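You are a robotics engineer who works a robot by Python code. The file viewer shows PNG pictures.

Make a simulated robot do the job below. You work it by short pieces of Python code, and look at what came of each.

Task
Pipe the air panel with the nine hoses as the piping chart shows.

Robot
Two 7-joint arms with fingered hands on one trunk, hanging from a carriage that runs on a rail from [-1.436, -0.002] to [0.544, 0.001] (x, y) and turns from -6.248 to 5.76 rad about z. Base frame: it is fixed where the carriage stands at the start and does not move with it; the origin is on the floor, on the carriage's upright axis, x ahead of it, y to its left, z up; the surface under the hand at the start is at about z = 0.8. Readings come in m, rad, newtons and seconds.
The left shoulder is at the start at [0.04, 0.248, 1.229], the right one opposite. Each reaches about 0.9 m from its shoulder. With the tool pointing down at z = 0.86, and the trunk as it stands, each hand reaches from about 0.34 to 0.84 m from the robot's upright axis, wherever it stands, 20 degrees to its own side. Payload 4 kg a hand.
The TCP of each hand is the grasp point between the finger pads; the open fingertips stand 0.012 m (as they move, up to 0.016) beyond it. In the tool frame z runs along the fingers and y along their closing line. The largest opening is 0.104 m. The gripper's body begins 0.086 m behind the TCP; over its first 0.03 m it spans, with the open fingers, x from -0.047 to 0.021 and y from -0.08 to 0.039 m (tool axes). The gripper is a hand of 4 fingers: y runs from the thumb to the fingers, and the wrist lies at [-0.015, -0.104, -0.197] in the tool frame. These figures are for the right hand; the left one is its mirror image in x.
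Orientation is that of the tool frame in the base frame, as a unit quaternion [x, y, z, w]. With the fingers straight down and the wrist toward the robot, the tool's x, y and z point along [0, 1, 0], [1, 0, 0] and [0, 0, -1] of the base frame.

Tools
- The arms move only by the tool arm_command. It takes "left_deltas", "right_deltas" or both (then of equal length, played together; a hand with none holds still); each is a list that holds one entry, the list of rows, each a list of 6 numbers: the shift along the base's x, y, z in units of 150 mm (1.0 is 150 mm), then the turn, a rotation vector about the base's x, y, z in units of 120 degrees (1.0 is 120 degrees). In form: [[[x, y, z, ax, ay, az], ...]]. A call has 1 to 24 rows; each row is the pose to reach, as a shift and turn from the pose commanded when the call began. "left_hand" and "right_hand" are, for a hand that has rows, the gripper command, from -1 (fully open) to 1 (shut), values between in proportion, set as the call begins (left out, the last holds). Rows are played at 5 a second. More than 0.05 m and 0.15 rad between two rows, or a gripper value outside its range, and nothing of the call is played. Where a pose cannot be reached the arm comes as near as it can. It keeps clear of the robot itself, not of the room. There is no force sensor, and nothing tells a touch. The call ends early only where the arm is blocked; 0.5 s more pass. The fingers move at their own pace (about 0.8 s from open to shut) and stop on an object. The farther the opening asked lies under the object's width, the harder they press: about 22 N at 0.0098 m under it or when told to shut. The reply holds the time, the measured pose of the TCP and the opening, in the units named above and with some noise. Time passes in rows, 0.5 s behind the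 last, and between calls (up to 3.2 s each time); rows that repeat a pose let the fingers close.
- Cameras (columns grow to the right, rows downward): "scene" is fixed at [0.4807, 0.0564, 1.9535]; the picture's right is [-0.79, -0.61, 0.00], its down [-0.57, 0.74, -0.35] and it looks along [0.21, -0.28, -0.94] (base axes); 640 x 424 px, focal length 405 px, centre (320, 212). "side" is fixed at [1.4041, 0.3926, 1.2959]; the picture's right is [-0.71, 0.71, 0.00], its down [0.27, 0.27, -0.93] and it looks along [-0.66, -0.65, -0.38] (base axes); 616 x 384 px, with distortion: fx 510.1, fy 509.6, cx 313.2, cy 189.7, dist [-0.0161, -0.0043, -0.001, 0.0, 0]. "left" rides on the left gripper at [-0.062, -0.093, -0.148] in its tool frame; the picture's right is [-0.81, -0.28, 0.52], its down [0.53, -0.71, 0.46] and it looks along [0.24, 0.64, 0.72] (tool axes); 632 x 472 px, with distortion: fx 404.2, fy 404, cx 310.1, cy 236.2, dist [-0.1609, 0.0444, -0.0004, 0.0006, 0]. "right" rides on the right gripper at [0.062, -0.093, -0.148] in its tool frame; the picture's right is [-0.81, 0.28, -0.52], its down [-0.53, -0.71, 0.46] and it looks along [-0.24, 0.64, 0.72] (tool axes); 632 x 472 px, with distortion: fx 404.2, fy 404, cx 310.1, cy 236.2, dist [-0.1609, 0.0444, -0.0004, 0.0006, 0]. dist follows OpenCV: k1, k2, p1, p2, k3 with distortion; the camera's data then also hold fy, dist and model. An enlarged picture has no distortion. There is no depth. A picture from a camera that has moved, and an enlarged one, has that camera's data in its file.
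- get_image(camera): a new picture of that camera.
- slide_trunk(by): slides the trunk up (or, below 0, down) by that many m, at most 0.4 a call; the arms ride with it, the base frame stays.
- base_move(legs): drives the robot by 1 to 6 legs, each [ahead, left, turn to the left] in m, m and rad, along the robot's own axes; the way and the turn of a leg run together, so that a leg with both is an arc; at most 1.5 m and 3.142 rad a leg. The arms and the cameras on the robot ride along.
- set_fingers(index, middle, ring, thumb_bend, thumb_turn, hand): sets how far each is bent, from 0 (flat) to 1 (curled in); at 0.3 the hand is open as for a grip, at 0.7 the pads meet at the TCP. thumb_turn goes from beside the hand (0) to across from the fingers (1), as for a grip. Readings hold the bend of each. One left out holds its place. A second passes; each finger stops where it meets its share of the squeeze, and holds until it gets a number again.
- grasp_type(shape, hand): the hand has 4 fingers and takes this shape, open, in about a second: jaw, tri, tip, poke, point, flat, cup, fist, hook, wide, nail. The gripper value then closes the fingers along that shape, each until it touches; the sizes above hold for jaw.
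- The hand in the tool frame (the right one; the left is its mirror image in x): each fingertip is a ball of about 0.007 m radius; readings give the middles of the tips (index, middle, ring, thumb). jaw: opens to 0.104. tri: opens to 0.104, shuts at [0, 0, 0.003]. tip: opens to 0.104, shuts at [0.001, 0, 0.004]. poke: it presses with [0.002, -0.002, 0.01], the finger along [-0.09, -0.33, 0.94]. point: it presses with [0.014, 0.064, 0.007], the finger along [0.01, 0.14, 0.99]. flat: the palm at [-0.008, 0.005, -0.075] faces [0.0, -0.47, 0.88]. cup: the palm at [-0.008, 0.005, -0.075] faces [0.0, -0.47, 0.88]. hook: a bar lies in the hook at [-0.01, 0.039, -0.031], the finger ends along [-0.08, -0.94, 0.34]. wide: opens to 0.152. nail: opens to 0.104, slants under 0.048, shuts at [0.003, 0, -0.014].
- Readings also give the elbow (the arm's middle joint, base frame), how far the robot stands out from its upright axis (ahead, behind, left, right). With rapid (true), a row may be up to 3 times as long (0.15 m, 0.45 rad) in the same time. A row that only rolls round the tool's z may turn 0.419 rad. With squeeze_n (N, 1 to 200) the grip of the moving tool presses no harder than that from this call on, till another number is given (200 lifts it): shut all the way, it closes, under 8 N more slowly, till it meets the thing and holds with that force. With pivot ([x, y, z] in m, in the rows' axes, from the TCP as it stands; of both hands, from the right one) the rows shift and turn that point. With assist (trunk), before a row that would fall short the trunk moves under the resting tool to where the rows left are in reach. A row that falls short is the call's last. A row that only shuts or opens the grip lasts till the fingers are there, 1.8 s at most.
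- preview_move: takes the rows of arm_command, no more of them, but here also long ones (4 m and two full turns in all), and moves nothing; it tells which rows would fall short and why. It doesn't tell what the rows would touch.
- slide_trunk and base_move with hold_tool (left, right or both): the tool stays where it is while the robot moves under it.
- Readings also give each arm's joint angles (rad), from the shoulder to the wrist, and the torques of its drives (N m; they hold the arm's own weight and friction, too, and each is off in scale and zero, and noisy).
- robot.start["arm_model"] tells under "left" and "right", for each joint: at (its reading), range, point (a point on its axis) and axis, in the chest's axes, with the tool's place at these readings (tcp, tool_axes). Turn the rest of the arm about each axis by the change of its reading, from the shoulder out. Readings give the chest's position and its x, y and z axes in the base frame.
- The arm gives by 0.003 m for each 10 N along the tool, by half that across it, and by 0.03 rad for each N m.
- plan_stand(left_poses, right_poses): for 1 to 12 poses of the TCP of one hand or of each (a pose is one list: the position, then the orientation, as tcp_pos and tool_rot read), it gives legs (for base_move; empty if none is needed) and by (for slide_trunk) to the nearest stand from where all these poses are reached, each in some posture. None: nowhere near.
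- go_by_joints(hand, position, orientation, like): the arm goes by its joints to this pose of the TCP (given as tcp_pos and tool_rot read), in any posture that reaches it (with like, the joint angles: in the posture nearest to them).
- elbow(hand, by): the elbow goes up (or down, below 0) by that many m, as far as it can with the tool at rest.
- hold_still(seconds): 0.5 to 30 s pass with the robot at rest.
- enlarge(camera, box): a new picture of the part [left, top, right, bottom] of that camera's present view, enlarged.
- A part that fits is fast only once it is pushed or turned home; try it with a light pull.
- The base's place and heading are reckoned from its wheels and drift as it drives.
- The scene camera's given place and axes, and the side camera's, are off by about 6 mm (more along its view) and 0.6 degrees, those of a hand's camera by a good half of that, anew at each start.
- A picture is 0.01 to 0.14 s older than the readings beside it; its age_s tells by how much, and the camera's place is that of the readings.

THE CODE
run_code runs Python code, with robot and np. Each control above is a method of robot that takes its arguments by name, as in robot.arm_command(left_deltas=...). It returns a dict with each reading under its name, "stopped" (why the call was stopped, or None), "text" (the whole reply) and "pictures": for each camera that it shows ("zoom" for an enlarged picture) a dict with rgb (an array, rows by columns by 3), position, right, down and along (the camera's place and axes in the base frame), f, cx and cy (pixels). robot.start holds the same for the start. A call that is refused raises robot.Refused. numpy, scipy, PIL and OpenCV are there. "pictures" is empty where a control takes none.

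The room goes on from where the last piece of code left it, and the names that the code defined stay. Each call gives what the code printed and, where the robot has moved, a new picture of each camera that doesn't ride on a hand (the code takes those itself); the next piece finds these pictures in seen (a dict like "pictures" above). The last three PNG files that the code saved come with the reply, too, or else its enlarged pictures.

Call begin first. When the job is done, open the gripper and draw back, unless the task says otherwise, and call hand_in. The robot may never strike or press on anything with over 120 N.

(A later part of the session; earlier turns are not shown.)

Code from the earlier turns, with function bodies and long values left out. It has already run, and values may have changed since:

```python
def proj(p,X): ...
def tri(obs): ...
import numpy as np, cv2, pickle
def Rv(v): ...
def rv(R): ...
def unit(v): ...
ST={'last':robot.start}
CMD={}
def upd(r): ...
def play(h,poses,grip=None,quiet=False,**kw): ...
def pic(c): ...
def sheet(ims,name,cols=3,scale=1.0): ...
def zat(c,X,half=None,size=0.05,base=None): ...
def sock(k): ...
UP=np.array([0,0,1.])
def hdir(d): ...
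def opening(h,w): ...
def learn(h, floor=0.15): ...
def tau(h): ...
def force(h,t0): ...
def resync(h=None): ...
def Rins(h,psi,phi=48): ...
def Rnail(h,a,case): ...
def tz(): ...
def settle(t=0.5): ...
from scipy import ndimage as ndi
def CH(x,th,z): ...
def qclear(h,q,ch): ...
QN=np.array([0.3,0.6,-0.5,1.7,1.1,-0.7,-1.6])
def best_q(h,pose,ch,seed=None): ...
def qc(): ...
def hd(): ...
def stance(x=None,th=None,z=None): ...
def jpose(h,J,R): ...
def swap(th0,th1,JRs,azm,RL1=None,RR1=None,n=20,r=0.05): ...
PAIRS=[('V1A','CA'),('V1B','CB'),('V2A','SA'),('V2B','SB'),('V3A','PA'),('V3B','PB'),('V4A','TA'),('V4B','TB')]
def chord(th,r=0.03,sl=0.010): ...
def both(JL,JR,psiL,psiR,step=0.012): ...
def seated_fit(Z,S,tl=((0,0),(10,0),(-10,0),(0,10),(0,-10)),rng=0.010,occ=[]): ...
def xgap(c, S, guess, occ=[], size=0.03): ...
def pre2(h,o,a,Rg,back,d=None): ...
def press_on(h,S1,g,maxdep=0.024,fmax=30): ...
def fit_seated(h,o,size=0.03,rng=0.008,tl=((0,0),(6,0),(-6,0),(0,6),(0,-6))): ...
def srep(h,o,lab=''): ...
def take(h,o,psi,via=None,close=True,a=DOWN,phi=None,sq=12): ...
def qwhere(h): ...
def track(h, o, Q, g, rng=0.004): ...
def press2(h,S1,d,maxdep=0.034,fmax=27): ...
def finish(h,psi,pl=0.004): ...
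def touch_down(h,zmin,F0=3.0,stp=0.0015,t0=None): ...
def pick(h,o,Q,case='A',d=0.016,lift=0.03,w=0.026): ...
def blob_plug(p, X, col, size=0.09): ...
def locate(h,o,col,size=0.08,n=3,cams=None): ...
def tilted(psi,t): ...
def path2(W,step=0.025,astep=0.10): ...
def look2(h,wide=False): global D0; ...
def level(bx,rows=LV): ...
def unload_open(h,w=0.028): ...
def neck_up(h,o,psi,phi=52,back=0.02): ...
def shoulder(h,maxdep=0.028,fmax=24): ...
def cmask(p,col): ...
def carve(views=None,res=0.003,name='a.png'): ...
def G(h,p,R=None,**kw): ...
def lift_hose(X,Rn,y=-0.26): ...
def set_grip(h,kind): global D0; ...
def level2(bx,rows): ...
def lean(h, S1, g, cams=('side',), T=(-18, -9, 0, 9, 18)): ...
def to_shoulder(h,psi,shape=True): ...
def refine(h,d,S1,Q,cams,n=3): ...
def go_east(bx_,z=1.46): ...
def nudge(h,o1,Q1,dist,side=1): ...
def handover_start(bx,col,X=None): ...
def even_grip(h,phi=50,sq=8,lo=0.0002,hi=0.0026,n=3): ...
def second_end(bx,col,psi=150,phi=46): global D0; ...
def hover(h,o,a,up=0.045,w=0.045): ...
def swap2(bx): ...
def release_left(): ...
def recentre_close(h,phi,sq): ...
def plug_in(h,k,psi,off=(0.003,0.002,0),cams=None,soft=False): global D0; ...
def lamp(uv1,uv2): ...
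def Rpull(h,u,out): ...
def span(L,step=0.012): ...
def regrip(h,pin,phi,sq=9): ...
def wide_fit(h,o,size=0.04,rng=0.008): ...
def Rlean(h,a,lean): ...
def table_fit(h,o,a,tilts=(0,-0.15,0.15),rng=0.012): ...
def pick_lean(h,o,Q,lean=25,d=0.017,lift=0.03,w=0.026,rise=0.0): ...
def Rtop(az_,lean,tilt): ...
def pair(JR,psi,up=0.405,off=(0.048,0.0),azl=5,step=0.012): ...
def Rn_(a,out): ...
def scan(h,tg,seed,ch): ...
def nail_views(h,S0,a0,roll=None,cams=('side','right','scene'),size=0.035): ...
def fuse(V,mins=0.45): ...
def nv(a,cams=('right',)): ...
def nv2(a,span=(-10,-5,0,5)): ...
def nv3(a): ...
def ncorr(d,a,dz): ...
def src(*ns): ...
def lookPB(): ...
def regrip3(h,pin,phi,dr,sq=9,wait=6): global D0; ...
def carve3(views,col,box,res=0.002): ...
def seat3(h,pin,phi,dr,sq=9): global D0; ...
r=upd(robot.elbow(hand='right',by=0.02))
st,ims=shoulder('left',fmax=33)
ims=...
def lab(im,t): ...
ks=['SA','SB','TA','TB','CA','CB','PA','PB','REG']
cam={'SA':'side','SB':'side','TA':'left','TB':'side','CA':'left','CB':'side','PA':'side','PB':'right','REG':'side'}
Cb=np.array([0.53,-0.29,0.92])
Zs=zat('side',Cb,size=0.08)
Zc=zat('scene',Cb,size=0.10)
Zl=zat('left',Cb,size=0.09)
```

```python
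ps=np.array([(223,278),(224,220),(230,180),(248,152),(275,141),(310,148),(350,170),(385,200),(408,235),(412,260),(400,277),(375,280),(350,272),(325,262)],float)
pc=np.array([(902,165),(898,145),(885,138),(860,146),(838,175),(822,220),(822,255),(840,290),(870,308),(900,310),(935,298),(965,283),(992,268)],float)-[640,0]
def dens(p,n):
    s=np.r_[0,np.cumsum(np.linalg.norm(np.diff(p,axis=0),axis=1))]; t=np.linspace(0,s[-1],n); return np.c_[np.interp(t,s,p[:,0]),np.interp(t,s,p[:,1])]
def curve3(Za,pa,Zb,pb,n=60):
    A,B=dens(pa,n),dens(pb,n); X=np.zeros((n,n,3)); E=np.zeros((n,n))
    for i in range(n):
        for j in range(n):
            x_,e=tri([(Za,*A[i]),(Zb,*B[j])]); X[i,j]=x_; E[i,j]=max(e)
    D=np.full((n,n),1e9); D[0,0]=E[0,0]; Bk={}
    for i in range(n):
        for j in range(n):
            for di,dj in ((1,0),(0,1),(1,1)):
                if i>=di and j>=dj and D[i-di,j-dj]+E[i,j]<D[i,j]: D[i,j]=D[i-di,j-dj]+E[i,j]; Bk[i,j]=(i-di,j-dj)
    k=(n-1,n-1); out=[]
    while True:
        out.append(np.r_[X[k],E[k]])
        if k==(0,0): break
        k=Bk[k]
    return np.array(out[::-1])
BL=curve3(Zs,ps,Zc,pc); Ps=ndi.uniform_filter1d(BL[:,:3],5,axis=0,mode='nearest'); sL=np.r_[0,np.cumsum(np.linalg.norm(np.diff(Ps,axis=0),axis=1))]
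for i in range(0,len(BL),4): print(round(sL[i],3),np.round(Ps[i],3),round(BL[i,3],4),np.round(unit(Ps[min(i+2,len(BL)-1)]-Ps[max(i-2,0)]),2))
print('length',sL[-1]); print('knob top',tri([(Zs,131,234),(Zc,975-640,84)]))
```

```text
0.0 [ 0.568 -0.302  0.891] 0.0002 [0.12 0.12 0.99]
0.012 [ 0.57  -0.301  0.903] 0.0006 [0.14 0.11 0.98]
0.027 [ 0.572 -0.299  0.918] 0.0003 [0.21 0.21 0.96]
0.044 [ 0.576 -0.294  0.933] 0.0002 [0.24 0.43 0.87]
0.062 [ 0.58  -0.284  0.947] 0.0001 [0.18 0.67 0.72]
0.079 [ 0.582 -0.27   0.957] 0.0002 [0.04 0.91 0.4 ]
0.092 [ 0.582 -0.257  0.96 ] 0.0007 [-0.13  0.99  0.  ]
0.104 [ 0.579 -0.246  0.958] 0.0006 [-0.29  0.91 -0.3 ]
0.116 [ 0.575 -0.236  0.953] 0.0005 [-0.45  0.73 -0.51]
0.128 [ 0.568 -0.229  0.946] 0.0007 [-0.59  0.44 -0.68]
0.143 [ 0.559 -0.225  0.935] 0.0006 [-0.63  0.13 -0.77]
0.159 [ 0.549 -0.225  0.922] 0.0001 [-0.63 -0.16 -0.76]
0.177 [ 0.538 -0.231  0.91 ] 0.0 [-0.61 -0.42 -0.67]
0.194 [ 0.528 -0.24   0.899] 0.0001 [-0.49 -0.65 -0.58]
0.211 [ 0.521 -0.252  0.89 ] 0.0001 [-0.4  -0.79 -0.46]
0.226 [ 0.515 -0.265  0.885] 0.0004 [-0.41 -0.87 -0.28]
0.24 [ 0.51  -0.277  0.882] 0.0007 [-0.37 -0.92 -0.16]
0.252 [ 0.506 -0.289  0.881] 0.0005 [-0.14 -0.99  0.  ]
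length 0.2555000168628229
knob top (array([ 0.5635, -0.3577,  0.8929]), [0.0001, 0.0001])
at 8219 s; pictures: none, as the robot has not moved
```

```python
def Rbc(b,c):
    z=-unit(np.array(b,float)); y=np.array(c,float); y=unit(y-z*(y@z)); return np.c_[np.cross(y,z),y,z]
M0=np.array([0.571,-0.232,0.949]); M1=np.array([0.54,-0.298,0.995])
opts={'lean':(Rbc([0.5,0.58,0.64],[0.55,0.35,-0.75]),Rbc([0.4,0.4,0.82],[0.25,0.8,-0.5])),
      'palmdown':(Rbc([0.3,0.68,0.66],[-0.7,-0.3,0.6]),Rbc([0.2,0.3,0.93],[-0.3,-0.9,0.35]))}
for nm,(Ra,Rb) in opts.items():
    for bx_,th_,z_ in ((0.05,-25,1.45),(0.12,-25,1.45),(0.2,-25,1.45),(0.2,-25,1.55),(0.12,-14,1.5),(0.25,-40,1.5)):
        ch=CH(bx_,th_,z_); res=[]
        for seed in (QN,[0.36,0.06,-0.8,1.4,-0.3,-1.4,1.3]):
            qa=best_q('left',(M0,Ra),ch,seed); qb=best_q('left',(M1,Rb),ch,qa[0]); res.append((min(qa[2],qb[2])-50*(qa[1]+qb[1]),qa,qb))
        res.sort(key=lambda r:-r[0]); print(nm,bx_,th_,z_,res[0][1][0],float(res[0][1][1]),res[0][1][2:], '|',res[0][2][0],float(res[0][2][1]),res[0][2][2:])
```

```text
lean 0.05 -25 1.45 [0.51, -0.13, -0.25, 1.04, 0.25, -1.45, 1.42] 0.0001 (0.27, 0.178) | [1.09, -0.37, -0.77, 0.21, 0.59, -1.54, 2.09] 0.0007 (0.03, 0.209)
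lean 0.12 -25 1.45 [0.27, -0.37, -0.04, 1.31, -0.1, -1.53, 1.29] 0.0 (0.03, 0.178) | [0.68, -0.37, -0.46, 0.84, 0.08, -1.84, 2.15] 0.0 (0.03, 0.209)
lean 0.2 -25 1.45 [0.04, -0.37, -0.21, 1.54, -0.11, -1.55, 1.38] 0.0 (0.03, 0.178) | [0.47, -0.37, -0.59, 1.11, 0.07, -1.93, 2.26] 0.0 (0.03, 0.209)
lean 0.2 -25 1.55 [0.16, -0.14, -0.42, 1.21, 0.16, -1.26, 1.55] 0.0 (0.26, 0.178) | [0.54, -0.37, -0.65, 0.75, 0.15, -1.62, 2.27] 0.0001 (0.03, 0.209)
lean 0.12 -14 1.5 [0.44, -0.37, -0.24, 0.87, 0.03, -1.3, 1.33] 0.0 (0.03, 0.178) | [1.03, -0.37, -1.57, 0.52, 1.22, -1.4, 2.32] 0.0247 (0.03, 0.221)
lean 0.25 -40 1.5 [-0.13, -0.03, -0.33, 1.7, 0.13, -1.41, 1.73] 0.0 (0.38, 0.178) | [0.17, -0.36, -0.34, 1.38, -0.2, -1.9, 2.22] 0.0 (0.04, 0.209)
palmdown 0.05 -25 1.45 [0.96, -0.07, -0.77, 0.09, 2.02, -1.65, -2.72] 0.089 (0.05, 0.136) | [1.04, -0.19, -0.89, 0.06, 1.9, -1.16, -1.74] 0.0275 (0.03, 0.186)
palmdown 0.12 -25 1.45 [0.89, 0.04, -1.56, 0.25, -0.32, 1.49, 0.49] 0.0062 (0.22, 0.093) | [1.2, 0.29, -1.91, 1.17, -0.39, 0.46, 1.59] 0.0 (0.65, 0.202)
palmdown 0.2 -25 1.45 [0.78, 0.31, -1.5, 0.89, -0.43, 1.15, 0.58] 0.0 (0.71, 0.09) | [1.23, 0.3, -1.99, 1.43, -0.45, 0.23, 1.69] 0.0 (0.57, 0.202)
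palmdown 0.2 -25 1.55 [0.69, -0.1, -1.29, 0.09, -0.61, 1.48, 0.33] 0.0299 (0.06, 0.105) | [0.77, -0.32, -0.08, 0.06, -2.04, 1.02, 1.23] 0.0519 (0.03, 0.164)
palmdown 0.12 -14 1.5 [0.79, -0.19, -0.9, 0.17, 2.02, -1.59, -2.62] 0.0832 (0.13, 0.13) | [0.93, -0.37, -1.57, 0.06, 2.51, -1.04, -1.83] 0.0144 (0.03, 0.196)
palmdown 0.25 -40 1.5 [0.35, 0.5, -1.0, 1.14, -0.74, 1.04, 0.59] 0.0 (0.9, 0.09) | [1.05, 0.56, -1.95, 1.62, -0.91, -0.03, 2.05] 0.0002 (0.62, 0.202)
at 8219 s; pictures: none, as the robot has not moved
```

```python
G('left',[0.41,0.04,1.0],step=0.02)
x,R=CMD['right']; G('right',x+np.array([0,-0.01,0.02]),step=0.02)
stance(None,None,1.53); print(CMD['left'][0],CMD['right'][0],qwhere('right'))
q=np.array(ST['last']['right_joint angles']); cl=[round(float(qclear('right',q,CH(x_,hd(),tz()))),3) for x_ in np.arange(-0.14,0.24,0.04)]; print(cl)
Ra=opts['lean'][0]; Rb=Rbc([0.42,0.45,0.79],[0.45,0.6,-0.65])
for bx_,th_,z_ in ((0.2,-25,1.53),(0.2,-32,1.53),(0.15,-32,1.53),(0.2,-36,1.5)):
    ch=CH(bx_,th_,z_); sd=[0.16,-0.14,-0.42,1.21,0.16,-1.26,1.55]
    print(bx_,th_,z_,best_q('left',(M0,Ra),ch,sd),best_q('left',(M0-Ra[:,2]*0.12,Ra),ch,sd)[1:],best_q('left',(M1,Rb),ch,sd),best_q('left',(M1-Rb[:,2]*0.12,Rb),ch,sd)[1:])
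```

```text
stance [-0.1408, 0.0032, -0.44] 1.5295 [0.406, 0.126]
[0.4107 0.0404 1.1541] [ 0.1395 -0.3367  1.1638] [(0.126, [-0.162, -0.386, 1.291], 0.055, 4), (0.128, [-0.043, -0.385, 1.282], 0.055, 5), (0.169, [-0.038, -0.375, 1.191], 0.025, 6)]
[0.127, 0.12, 0.12, 0.126, 0.12, 0.12, 0.12, 0.114, 0.115, 0.123]
0.2 -25 1.53 ([0.14, -0.14, -0.42, 1.29, 0.15, -1.32, 1.56], np.float64(0.0), 0.26, 0.178) (np.float64(0.0), 0.4, 0.262) ([0.31, -0.37, -0.51, 1.09, -0.12, -1.59, 1.93], np.float64(0.0001), 0.03, 0.211) (np.float64(0.0002), 0.11, 0.32)
0.2 -32 1.53 ([0.07, -0.07, -0.35, 1.4, 0.17, -1.33, 1.61], np.float64(0.0001), 0.33, 0.178) (np.float64(0.0001), 0.43, 0.262) ([0.25, -0.29, -0.45, 1.24, -0.11, -1.63, 1.96], np.float64(0.0), 0.11, 0.211) (np.float64(0.0), 0.08, 0.32)
0.15 -32 1.53 ([0.18, -0.05, -0.3, 1.28, 0.23, -1.33, 1.55], np.float64(0.0002), 0.35, 0.178) (np.float64(0.0), 0.44, 0.262) ([0.36, -0.26, -0.4, 1.12, -0.06, -1.6, 1.91], np.float64(0.0), 0.14, 0.211) (np.float64(0.0), 0.11, 0.32)
0.2 -36 1.5 ([0.02, -0.03, -0.31, 1.56, 0.18, -1.42, 1.65], np.float64(0.0), 0.37, 0.178) (np.float64(0.0), 0.34, 0.262) ([0.21, -0.25, -0.42, 1.4, -0.1, -1.74, 1.97], np.float64(0.0), 0.15, 0.211) (np.float64(0.0027), 0.03, 0.306)
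at 8224 s; pictures: scene, side
```

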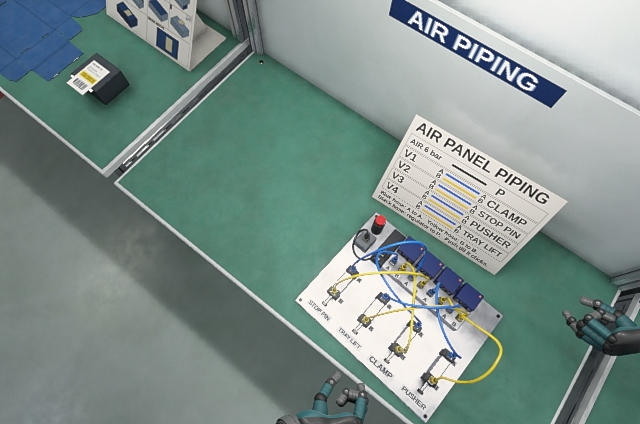

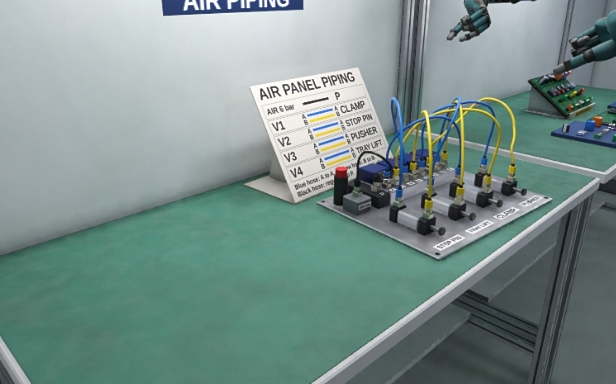

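```python
stance(0.15,-32); print(CMD['left'][0],CMD['right'][0],qwhere('right'))
r=G('left',[0.66,0.0,1.15],Rnail('left',hdir(100),'A'),step=0.03,astep=0.13); print(r['left_joint angles'])
upd(robot.grasp_type(shape='nail',hand='left'))
r=G('left',M0-Ra[:,2]*0.16+UP*0.05,Ra,step=0.025,astep=0.1,grip=opening('left',0.026)); print(r['left_joint angles'],r['left_elbow'])
r=G('left',M0-Ra[:,2]*0.06,Ra,step=0.015); learn('left'); settle(0.5); print(r['left_joint angles'],r['left_fingertips'],qc())
Zl=zat('left',M0,size=0.07); Zs2=zat('side',M0,size=0.09)
def mark(Z,P,c=(255,0,0)):
    im=Z['rgb'].astype(np.uint8).copy()
    for u,v in np.atleast_2d(proj(Z,np.atleast_2d(P))): cv2.circle(im,(int(u),int(v)),2,c,-1)
    return im
sheet([mark(Zl,Ps[::3]),mark(Zs2,Ps[::3])],'a.png',2)
```

```text
stance [0.1582, 0.0022, -0.556] 1.5274999999999999 [0.38, 0.149]
[ 0.704  -0.0251  1.155 ] [ 0.3922 -0.3669  1.1635] [(0.149, [-0.145, -0.354, 1.306], 0.06, 2), (0.15, [-0.03, -0.367, 1.298], 0.055, 3), (0.184, [-0.083, -0.317, 1.373], 0.06, 1)]
NOT MOVED left hand would fall short: row 2, 3, 4, 5, 6, 7, 8, 9, 10, 11 (row 2: joint 7 at its end (1 is at the shoulder); short by 0.001 m and 0.052 rad; another posture of the arm reaches the last pose; with assist the robot looks for a place from which the rows are in reach)
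left fingertips at the last pose, as now bent (base frame): [[0.682, 0.005, 1.145], [0.655, 0.009, 1.196], [0.649, 0.024, 1.204], [0.638, -0.003, 1.146]]
Traceback (most recent call last):
  File "code857", line 2, in <module>
    r=G('left',[0.66,0.0,1.15],Rnail('left',hdir(100),'A'),step=0.03,astep=0.13); print(r['left_joint angles'])
  File "code624", line 3, in G
    if r is None or r['bad']: raise RuntimeError('move of '+h+' failed')
                              ^^^^^^^^^^^^^^^^^^^^^^^^^^^^^^^^^^^^^^^^^^
RuntimeError: move of left failed
at 8227 s; pictures: scene, side
```

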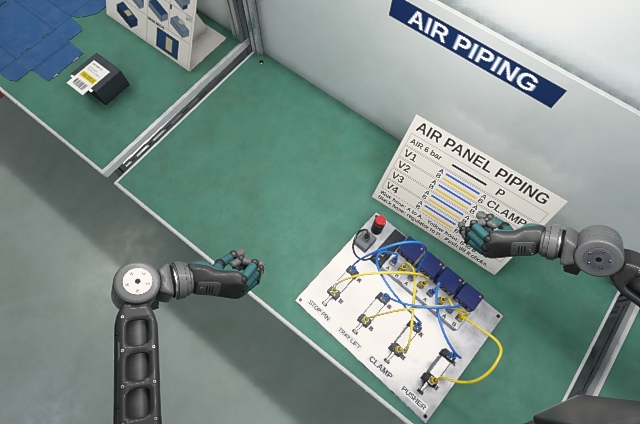

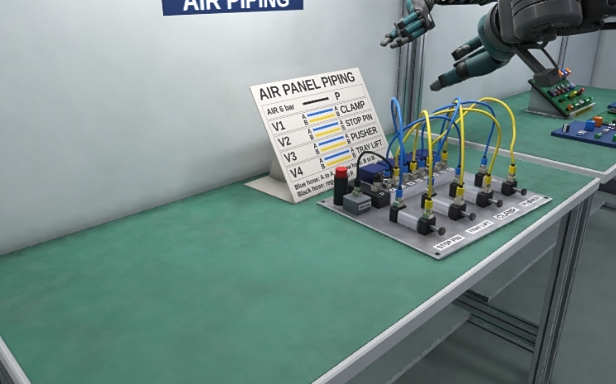

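```python
r=G('left',[0.66,0.0,1.15],Rins('left',150,45),step=0.03,astep=0.13); print(r['left_joint angles'])
r=G('left',[0.66,0.0,1.15],Rnail('left',hdir(50),'A'),step=0.03,astep=0.13); print(r['left_joint angles'])
r=G('left',[0.66,-0.02,1.13],Rnail('left',hdir(100),'A'),step=0.03,astep=0.13); print(r['left_joint angles'])
upd(robot.grasp_type(shape='nail',hand='left'))
r=G('left',M0-Ra[:,2]*0.16+UP*0.05,Ra,step=0.025,astep=0.1,grip=opening('left',0.026)); print(r['left_joint angles'],r['left_elbow'])
r=G('left',M0-Ra[:,2]*0.06,Ra,step=0.015); learn('left'); settle(0.5); print(r['left_joint angles'],r['left_fingertips'],qc())
Zl=zat('left',M0,size=0.07); Zs2=zat('side',M0,size=0.09)
def mark(Z,P,c=(255,0,0),im=None):
    im=Z['rgb'].astype(np.uint8).copy() if im is None else im
    for u,v in np.atleast_2d(proj(Z,np.atleast_2d(P))): cv2.circle(im,(int(u),int(v)),2,c,-1)
    return im
sheet([mark(Zl,Ps[::3]),mark(Zs2,Ps[::3])],'a.png',2)
```

```text
[-0.494, 1.065, -0.045, 2.196, 1.26, -0.476, -1.517]
[-0.223, 0.269, 0.047, 2.267, 0.3, -1.389, 0.01]
[-0.103, 0.202, -0.269, 2.159, -0.384, -1.651, 0.949]
[0.213, 0.229, -0.216, 1.728, 0.51, -1.733, 1.59] [0.4388, 0.1934, 1.2231]
[0.225, 0.215, -0.485, 1.454, 0.489, -1.382, 1.696] [[-0.0022, 0.0209, -0.0138], [0.0087, -0.0027, -0.0469], [0.0249, -0.0073, -0.0552], [-0.0019, -0.022, -0.0159]] [0.217, 0.15]
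at 8241 s; pictures: scene, side, a.png
```

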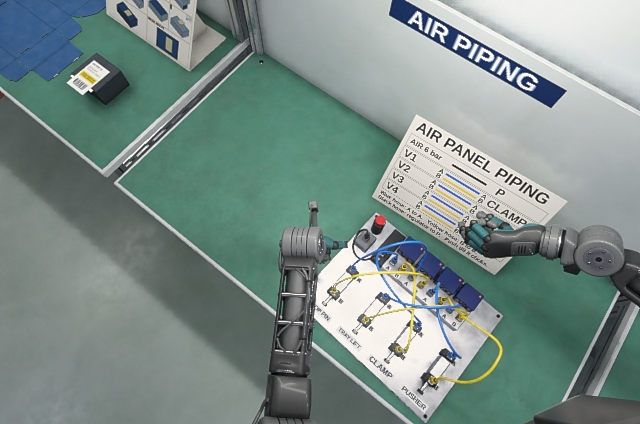

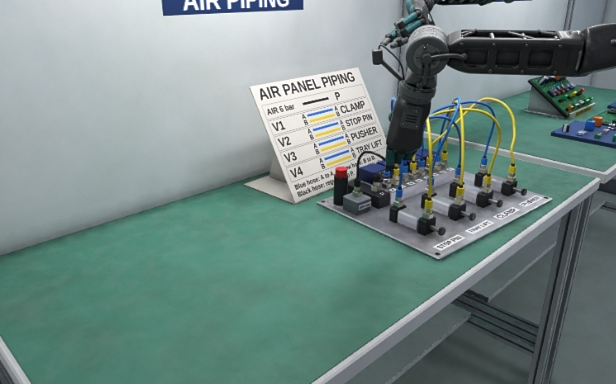

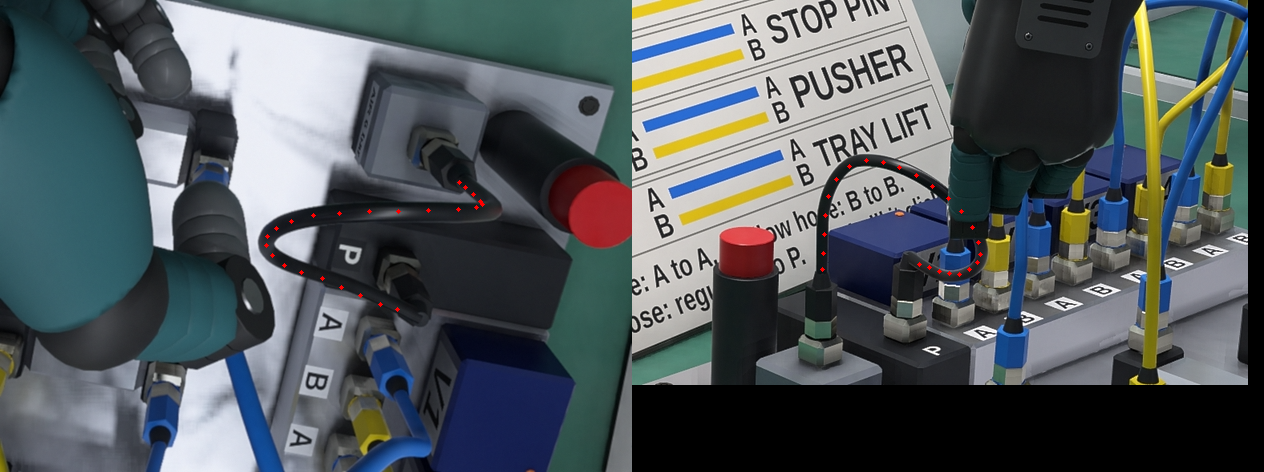

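```python
h='left'; t0=tau(h)
G(h,M0-Ra[:,2]*0.01,Ra,step=0.008); learn(h); settle(0.4); im1=mark(zat('left',M0,size=0.05),Ps[::3])
G(h,M0+Ra[:,2]*0.027,Ra,step=0.005); settle(0.4)
Zl=zat('left',M0,size=0.05); Zs2=zat('side',M0,size=0.07); Zc2=zat('scene',M0,size=0.09); Zr=zat('right',M0,size=0.08)
sheet([im1,mark(Zl,Ps[::3]),mark(Zs2,Ps[::3]),Zc2,Zr],'a.png',3,scale=0.8)
```

```text
at 8245 s; pictures: scene, side, a.png
```

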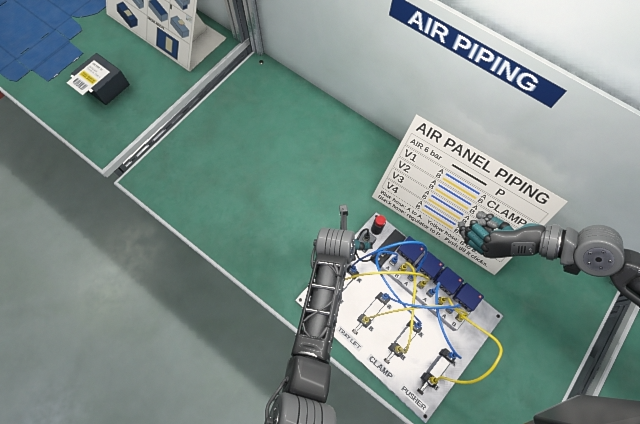

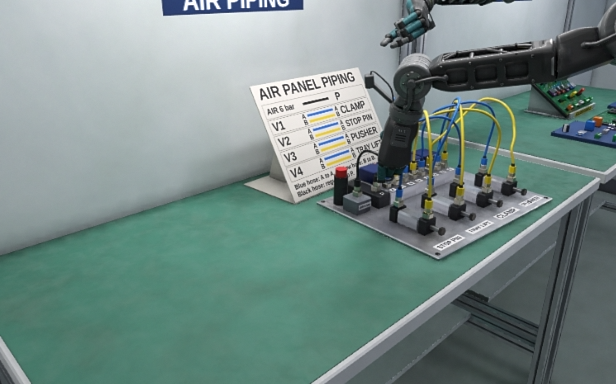

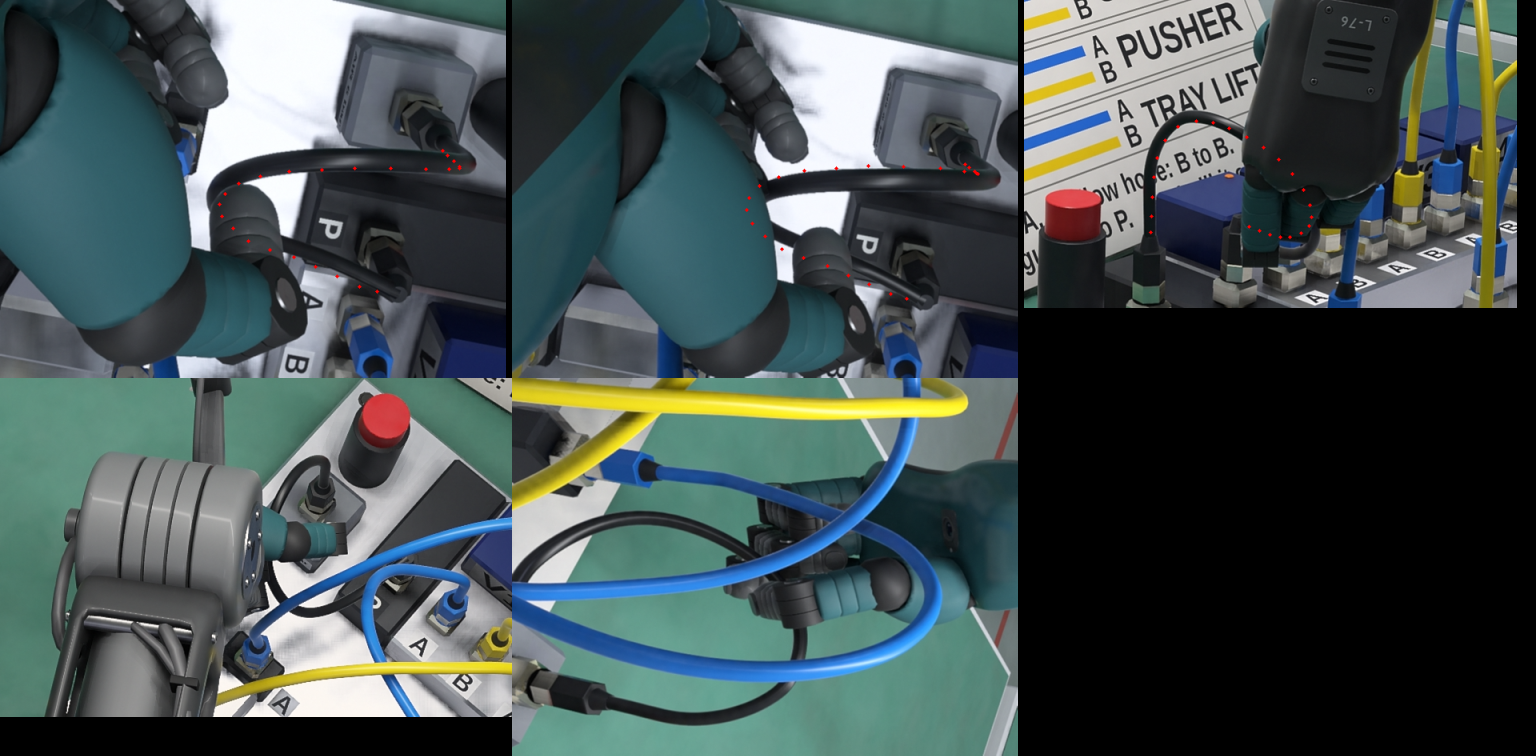

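```python
play(h,[CMD[h]]*3,grip=opening(h,0.016),squeeze_n=4); play(h,[CMD[h]]*6,grip=1.0,squeeze_n=4); settle(0.5)
print(ST['last']['left_opening'],ST['last']['left_fingertips'])
sheet([zat('left',M0,size=0.05),zat('side',M0,size=0.07),zat('right',M0,size=0.07)],'a.png',3,scale=0.8)
```

```text
0.0 [[-0.0049, 0.0007, -0.0137], [0.0081, -0.0033, -0.0544], [0.0252, -0.0066, -0.0624], [-0.0029, -0.0099, -0.0145]]
at 8250 s; pictures: scene, side, a.png
```

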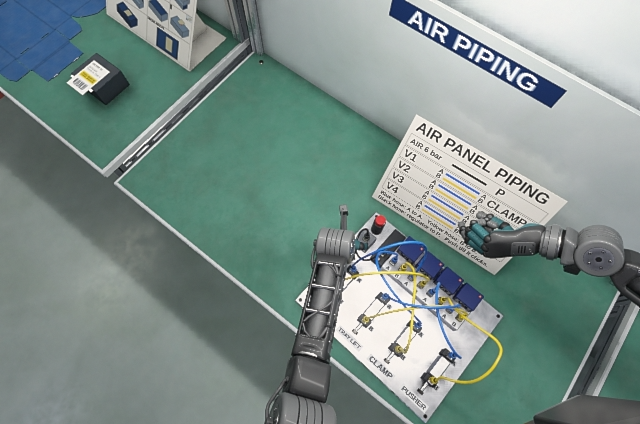

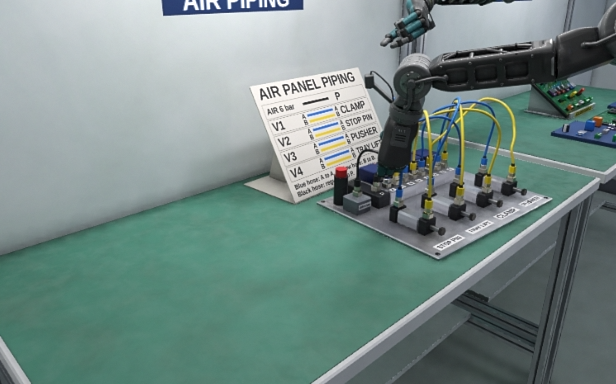

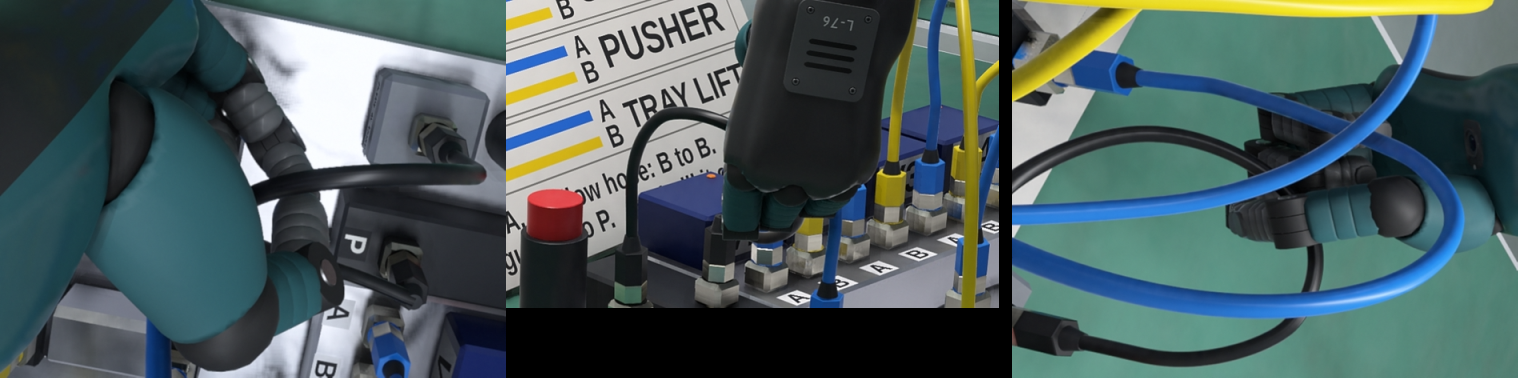

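```python
from scipy.spatial.transform import Rotation as Rot
CP=np.array([-0.004,-0.004,-0.025]); mid=np.array([0.537,-0.300,0.886])
def cage(th,r_,dx,k):
    R=Rv(rv(Rb@Ra.T)*k)@Ra; C=mid+np.array([dx,r_*np.cos(np.radians(th)),r_*np.sin(np.radians(th))])
    G(h,C-R@CP,R,step=0.005,astep=0.05); settle(0.4); print(th,np.round(C,3),'F',np.round(force(h,t0),1),ST['last']['left_opening'],ST['last']['left_joint angles'])
    return [zat('side',[0.535,-0.29,0.94],size=0.08),zat('left',[0.53,-0.295,0.92],size=0.07)]
t0=tau(h); ims=[]
for a_ in ((55,0.098,0.027,0.3),(72,0.104,0.016,0.65),(90,0.108,0.006,1.0)): ims+=cage(*a_)
sheet(ims[0::2]+ims[1::2],'a.png',3,scale=0.8)
```

```text
55 [ 0.564 -0.244  0.966] F [-0.2  1.3  1.7] 0.0 [0.332, 0.112, -0.712, 1.253, 0.419, -1.307, 1.93]
72 [ 0.553 -0.268  0.985] F [0.5 2.  0.4] 0.0 [0.391, 0.026, -0.737, 1.211, 0.349, -1.433, 2.047]
90 [ 0.543 -0.3    0.994] F [-0.3  2.7 -0.7] 0.0 [0.536, -0.049, -0.866, 1.051, 0.414, -1.491, 2.196]
at 8256 s; pictures: scene, side, a.png
```

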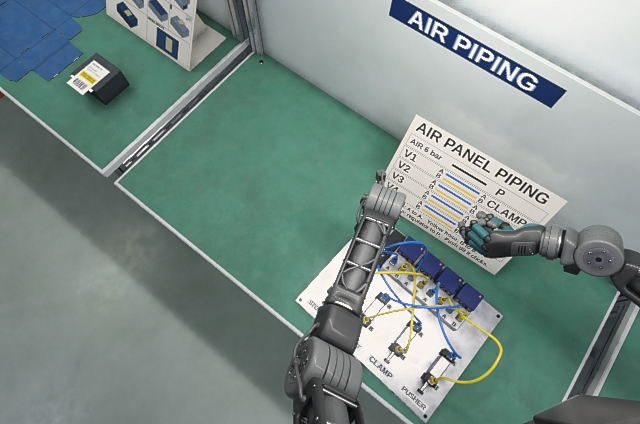

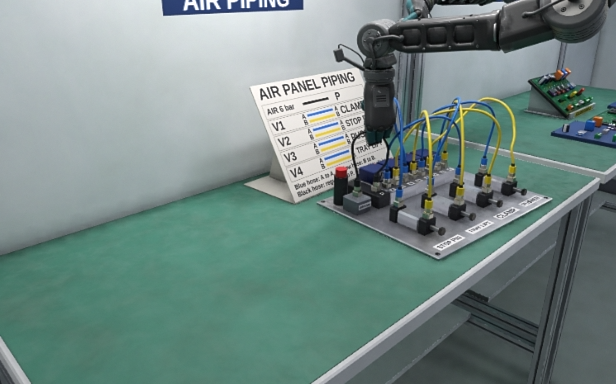

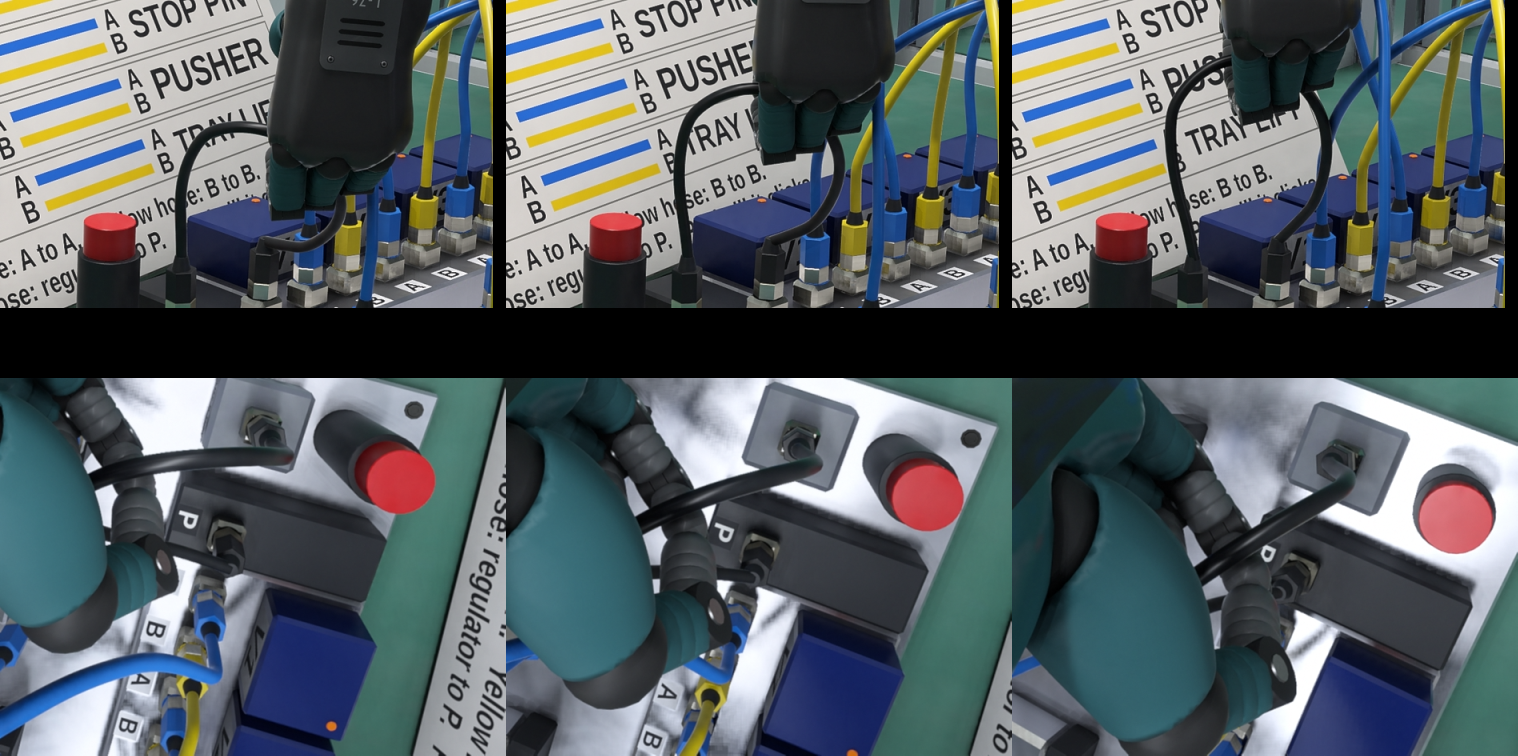

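```python
ims=[]
for a_ in ((98,0.113,0.006,1.0),(108,0.115,0.008,1.0),(118,0.115,0.010,1.0)):
    ims+=cage(*a_)
    if np.linalg.norm(force(h,t0))>6: break
sheet(ims[0::2]+ims[1::2],'a.png',3,scale=0.8)
```

```text
98 [ 0.543 -0.316  0.998] F [-2.   4.1  0.7] 0.0 [0.63, -0.054, -0.991, 0.976, 0.538, -1.443, 2.253]
108 [ 0.545 -0.336  0.995] F [-3.   3.6 -0.6] 0.0 [0.747, -0.094, -1.148, 0.834, 0.7, -1.358, 2.288]
118 [ 0.547 -0.354  0.988] F [-3.   2.2 -2.8] 0.0 [0.841, -0.188, -1.283, 0.616, 0.853, -1.248, 2.26]
at 8262 s; pictures: scene, side, a.png
```

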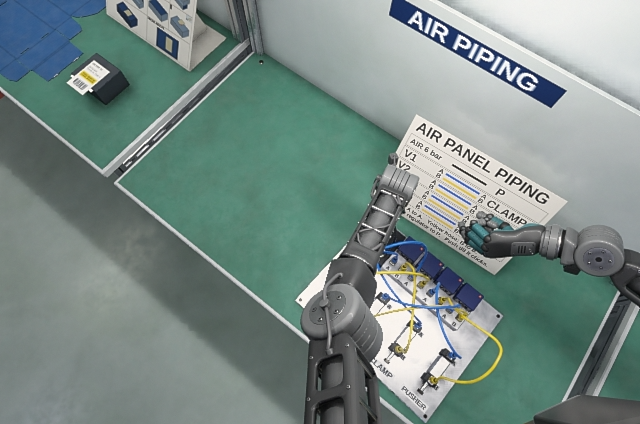

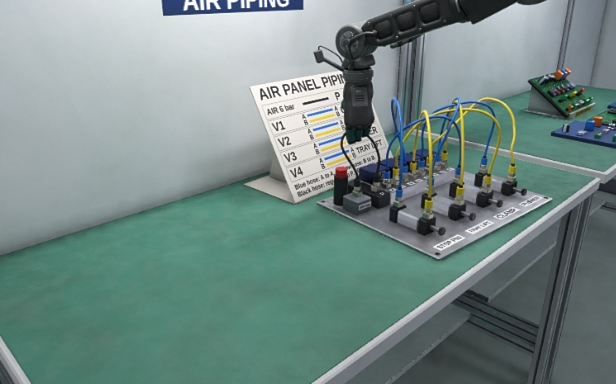

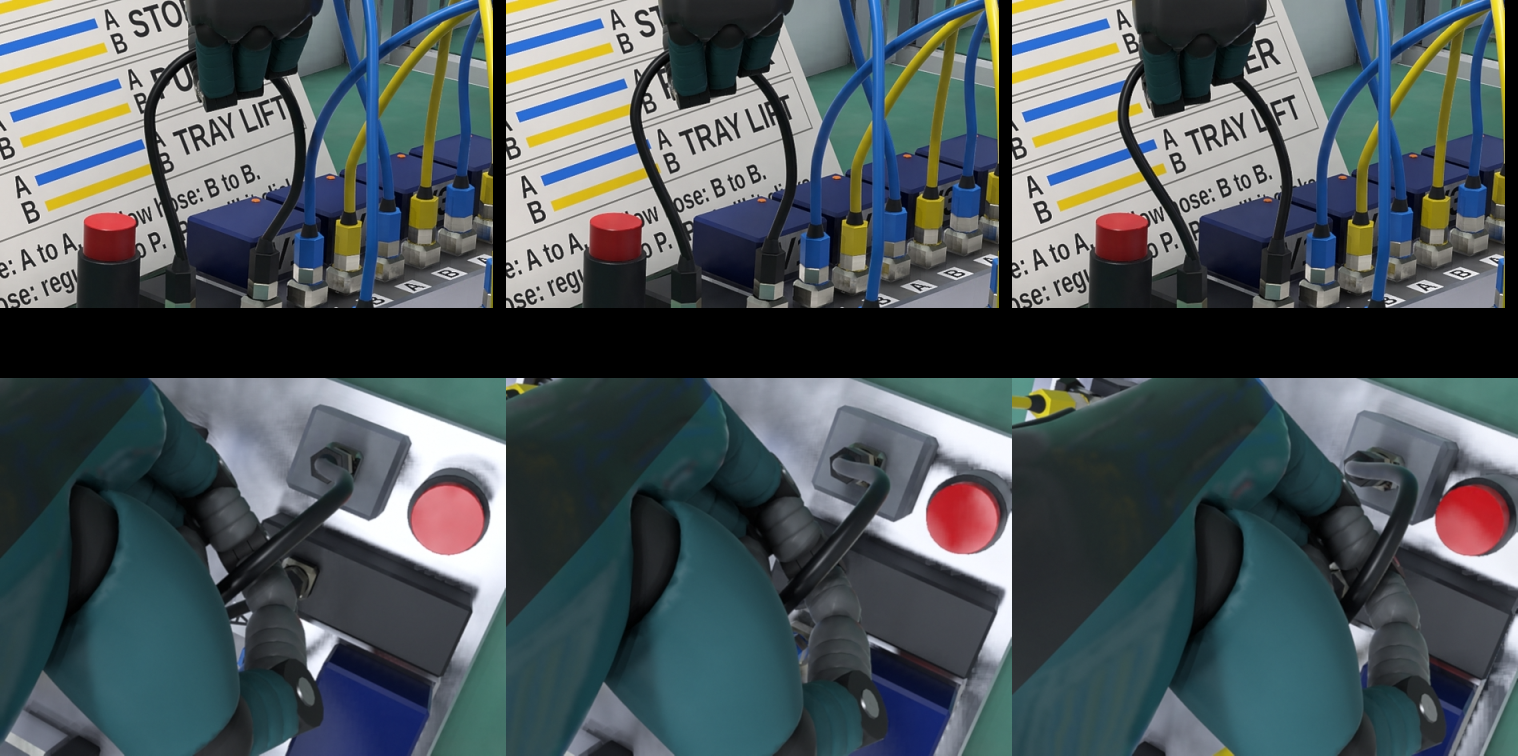

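```python
ims=[]
for a_ in ((104,0.110,0.006,1.0),(90,0.106,0.004,1.0),(78,0.102,0.006,0.9)): ims+=cage(*a_)
sheet(ims[0::2]+ims[1::2],'a.png',3,scale=0.8)
```

```text
104 [ 0.543 -0.327  0.993] F [-6.5  8.5  3. ] 0.0 [0.869, -0.024, -1.442, 0.883, 0.974, -1.265, 2.395]
90 [ 0.541 -0.3    0.992] F [-7.3  9.2  4.4] 0.0 [0.843, 0.082, -1.447, 1.045, 0.951, -1.286, 2.447]
78 [ 0.543 -0.279  0.986] F [-7.7  9.5  6.1] 0.0 [0.817, 0.162, -1.447, 1.138, 0.935, -1.258, 2.442]
at 8268 s; pictures: scene, side, a.png
```

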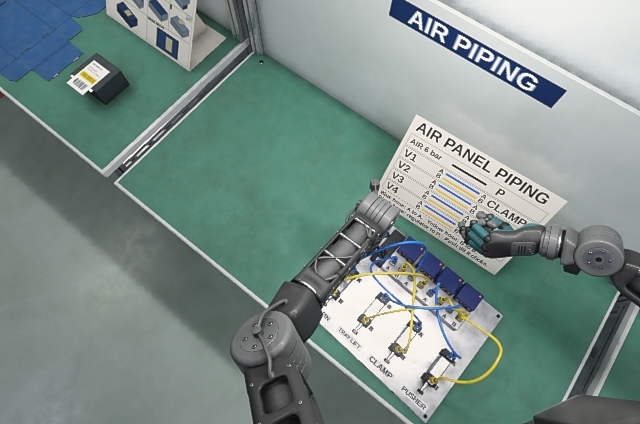

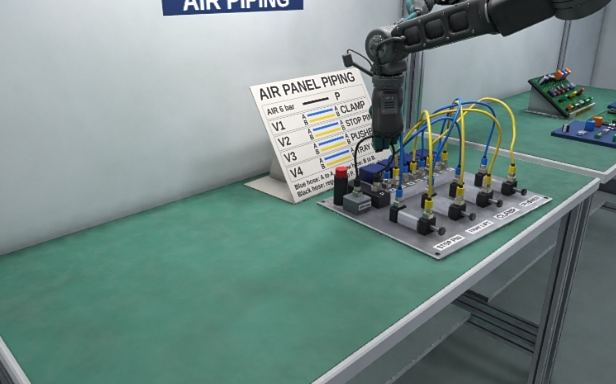

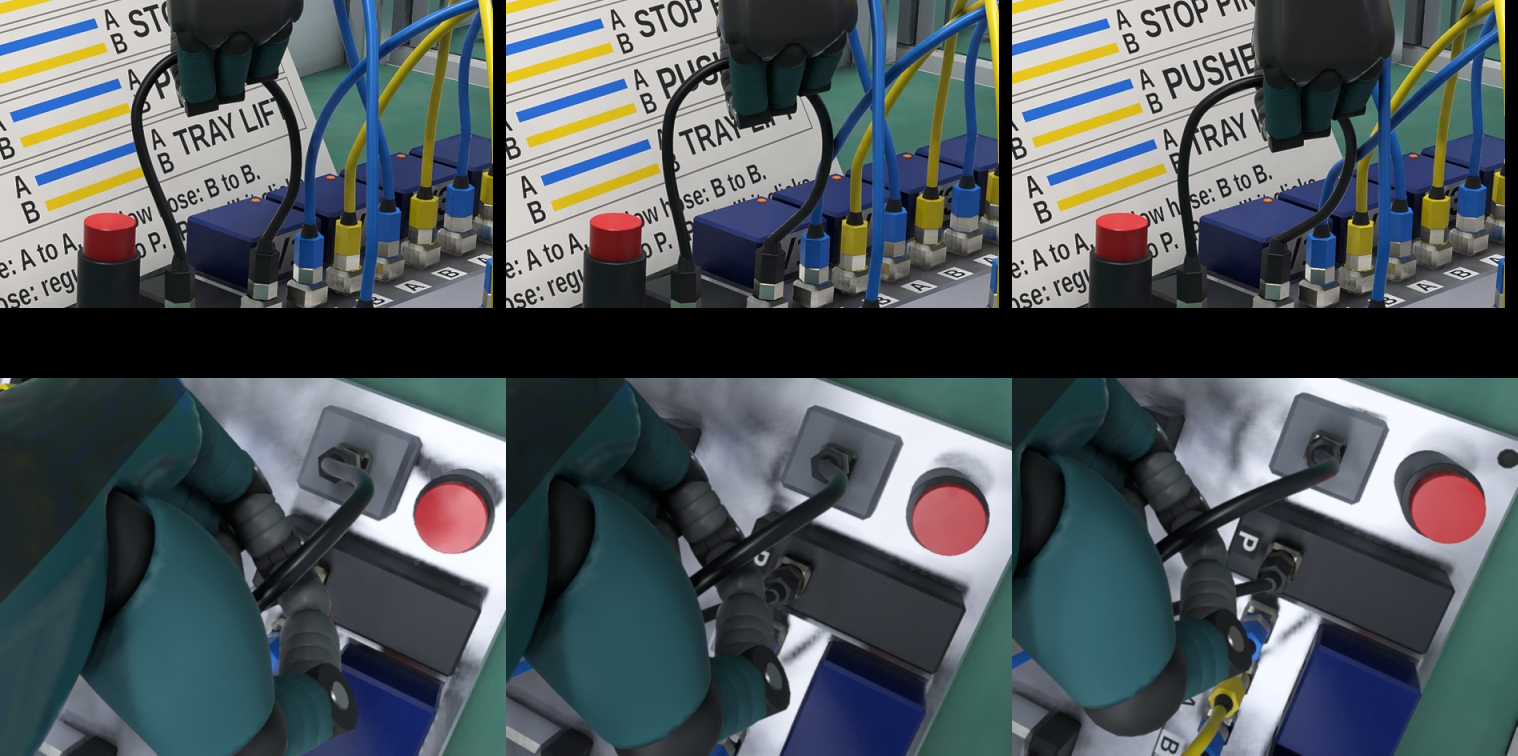

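```python
for a_ in ((92,0.108,0.006,1.0),(108,0.115,0.008,1.0),(119,0.117,0.012,1.0)): cage(*a_)
Pn_=np.array([0.506,-0.297,0.90])
Za,Zb,Zc3=zat('side',Pn_,size=0.035),zat('right',Pn_,size=0.04),zat('scene',Pn_,size=0.05)
ax_=np.array([[0.506,-0.297,z_] for z_ in np.arange(0.855,0.93,0.005)])
sheet([mark(Za,ax_),mark(Zb,ax_),mark(Zc3,ax_),pic('right')],'a.png',2)
```

```text
92 [ 0.543 -0.304  0.994] F [-6.4  8.5  3.8] 0.0 [0.843, 0.068, -1.431, 1.025, 0.946, -1.292, 2.433]
108 [ 0.545 -0.336  0.995] F [-7.   8.1  2.1] 0.0 [0.902, -0.054, -1.485, 0.834, 1.026, -1.244, 2.388]
119 [ 0.549 -0.357  0.988] F [-5.6  4.  -1.3] 0.0 [0.911, -0.19, -1.463, 0.59, 1.042, -1.197, 2.285]
at 8274 s; pictures: scene, side, a.png
```

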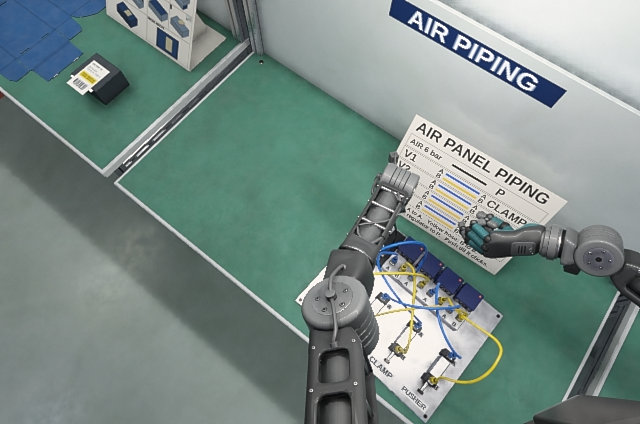

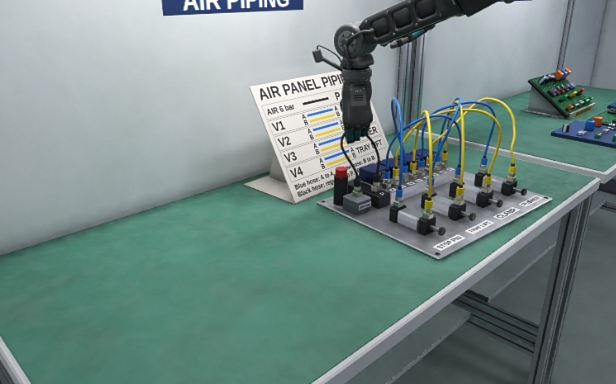

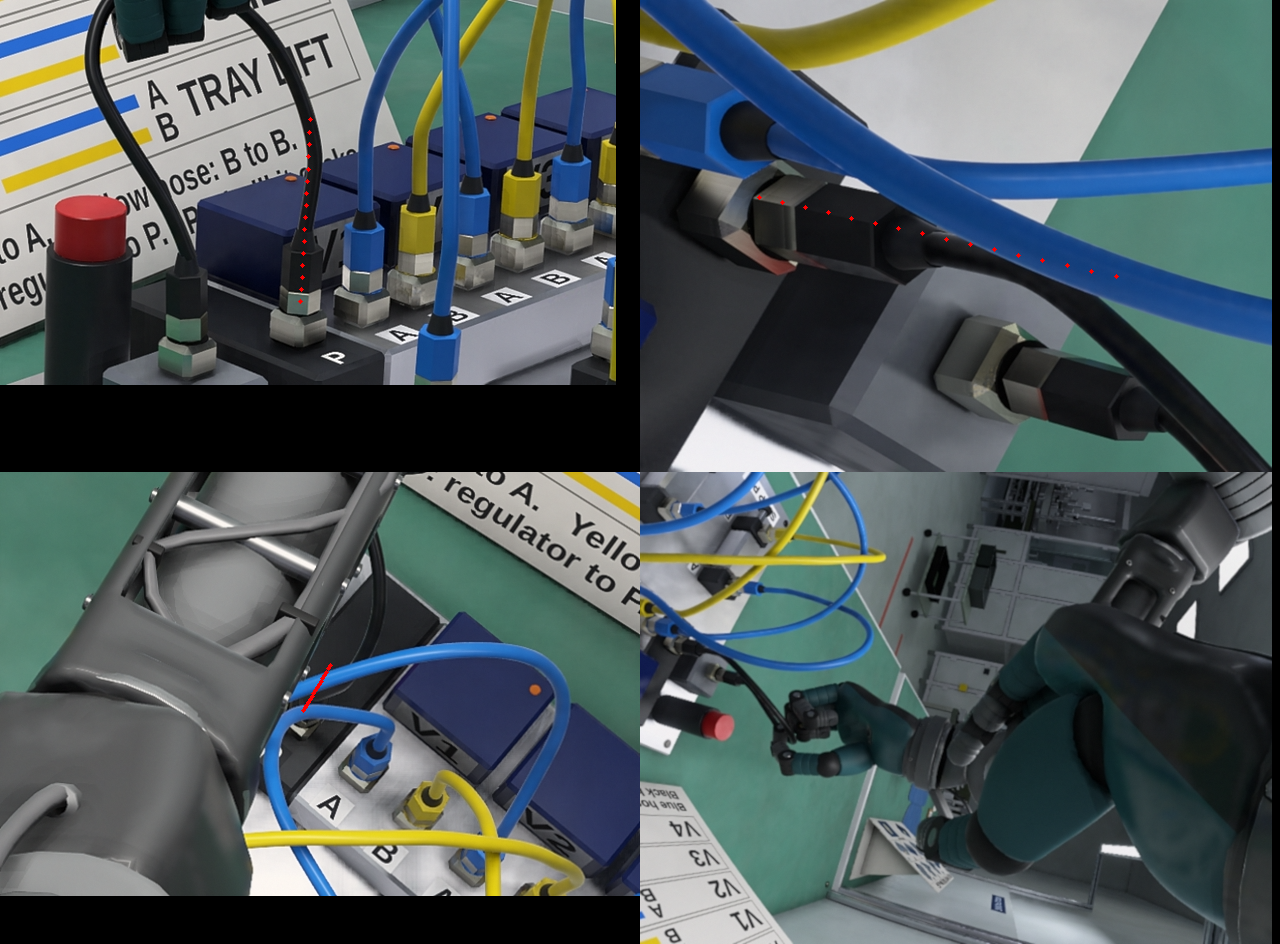

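```python
r=upd(robot.slide_trunk(by=-0.03,hold_tool='left')); settle(0.4); resync(); print(tz(),r['left_joint angles'],qc())
t0=tau(h); ims=[]
for a_ in ((126,0.117,0.014,1.0),(134,0.117,0.016,1.0)):
    cage(*a_); ims+=[zat('side',Pn_+[0.015,-0.02,0.01],size=0.06),zat('right',Pn_+[0.015,-0.02,0.01],size=0.06)]
sheet(ims,'a.png',2)
```

```text
1.4975 [0.946, -0.115, -1.473, 0.757, 1.056, -1.267, 2.361] [0.171, 0.15]
126 [ 0.551 -0.369  0.981] F [-0.4 -0.2 -0.3] 0.0 [0.948, -0.202, -1.461, 0.604, 1.063, -1.234, 2.304]
134 [ 0.553 -0.381  0.97 ] F [ 0.  -0.2 -0.8] 0.0 [0.963, -0.41, -1.428, 0.209, 1.1, -1.147, 2.128]
at 8279 s; pictures: scene, side, a.png
```

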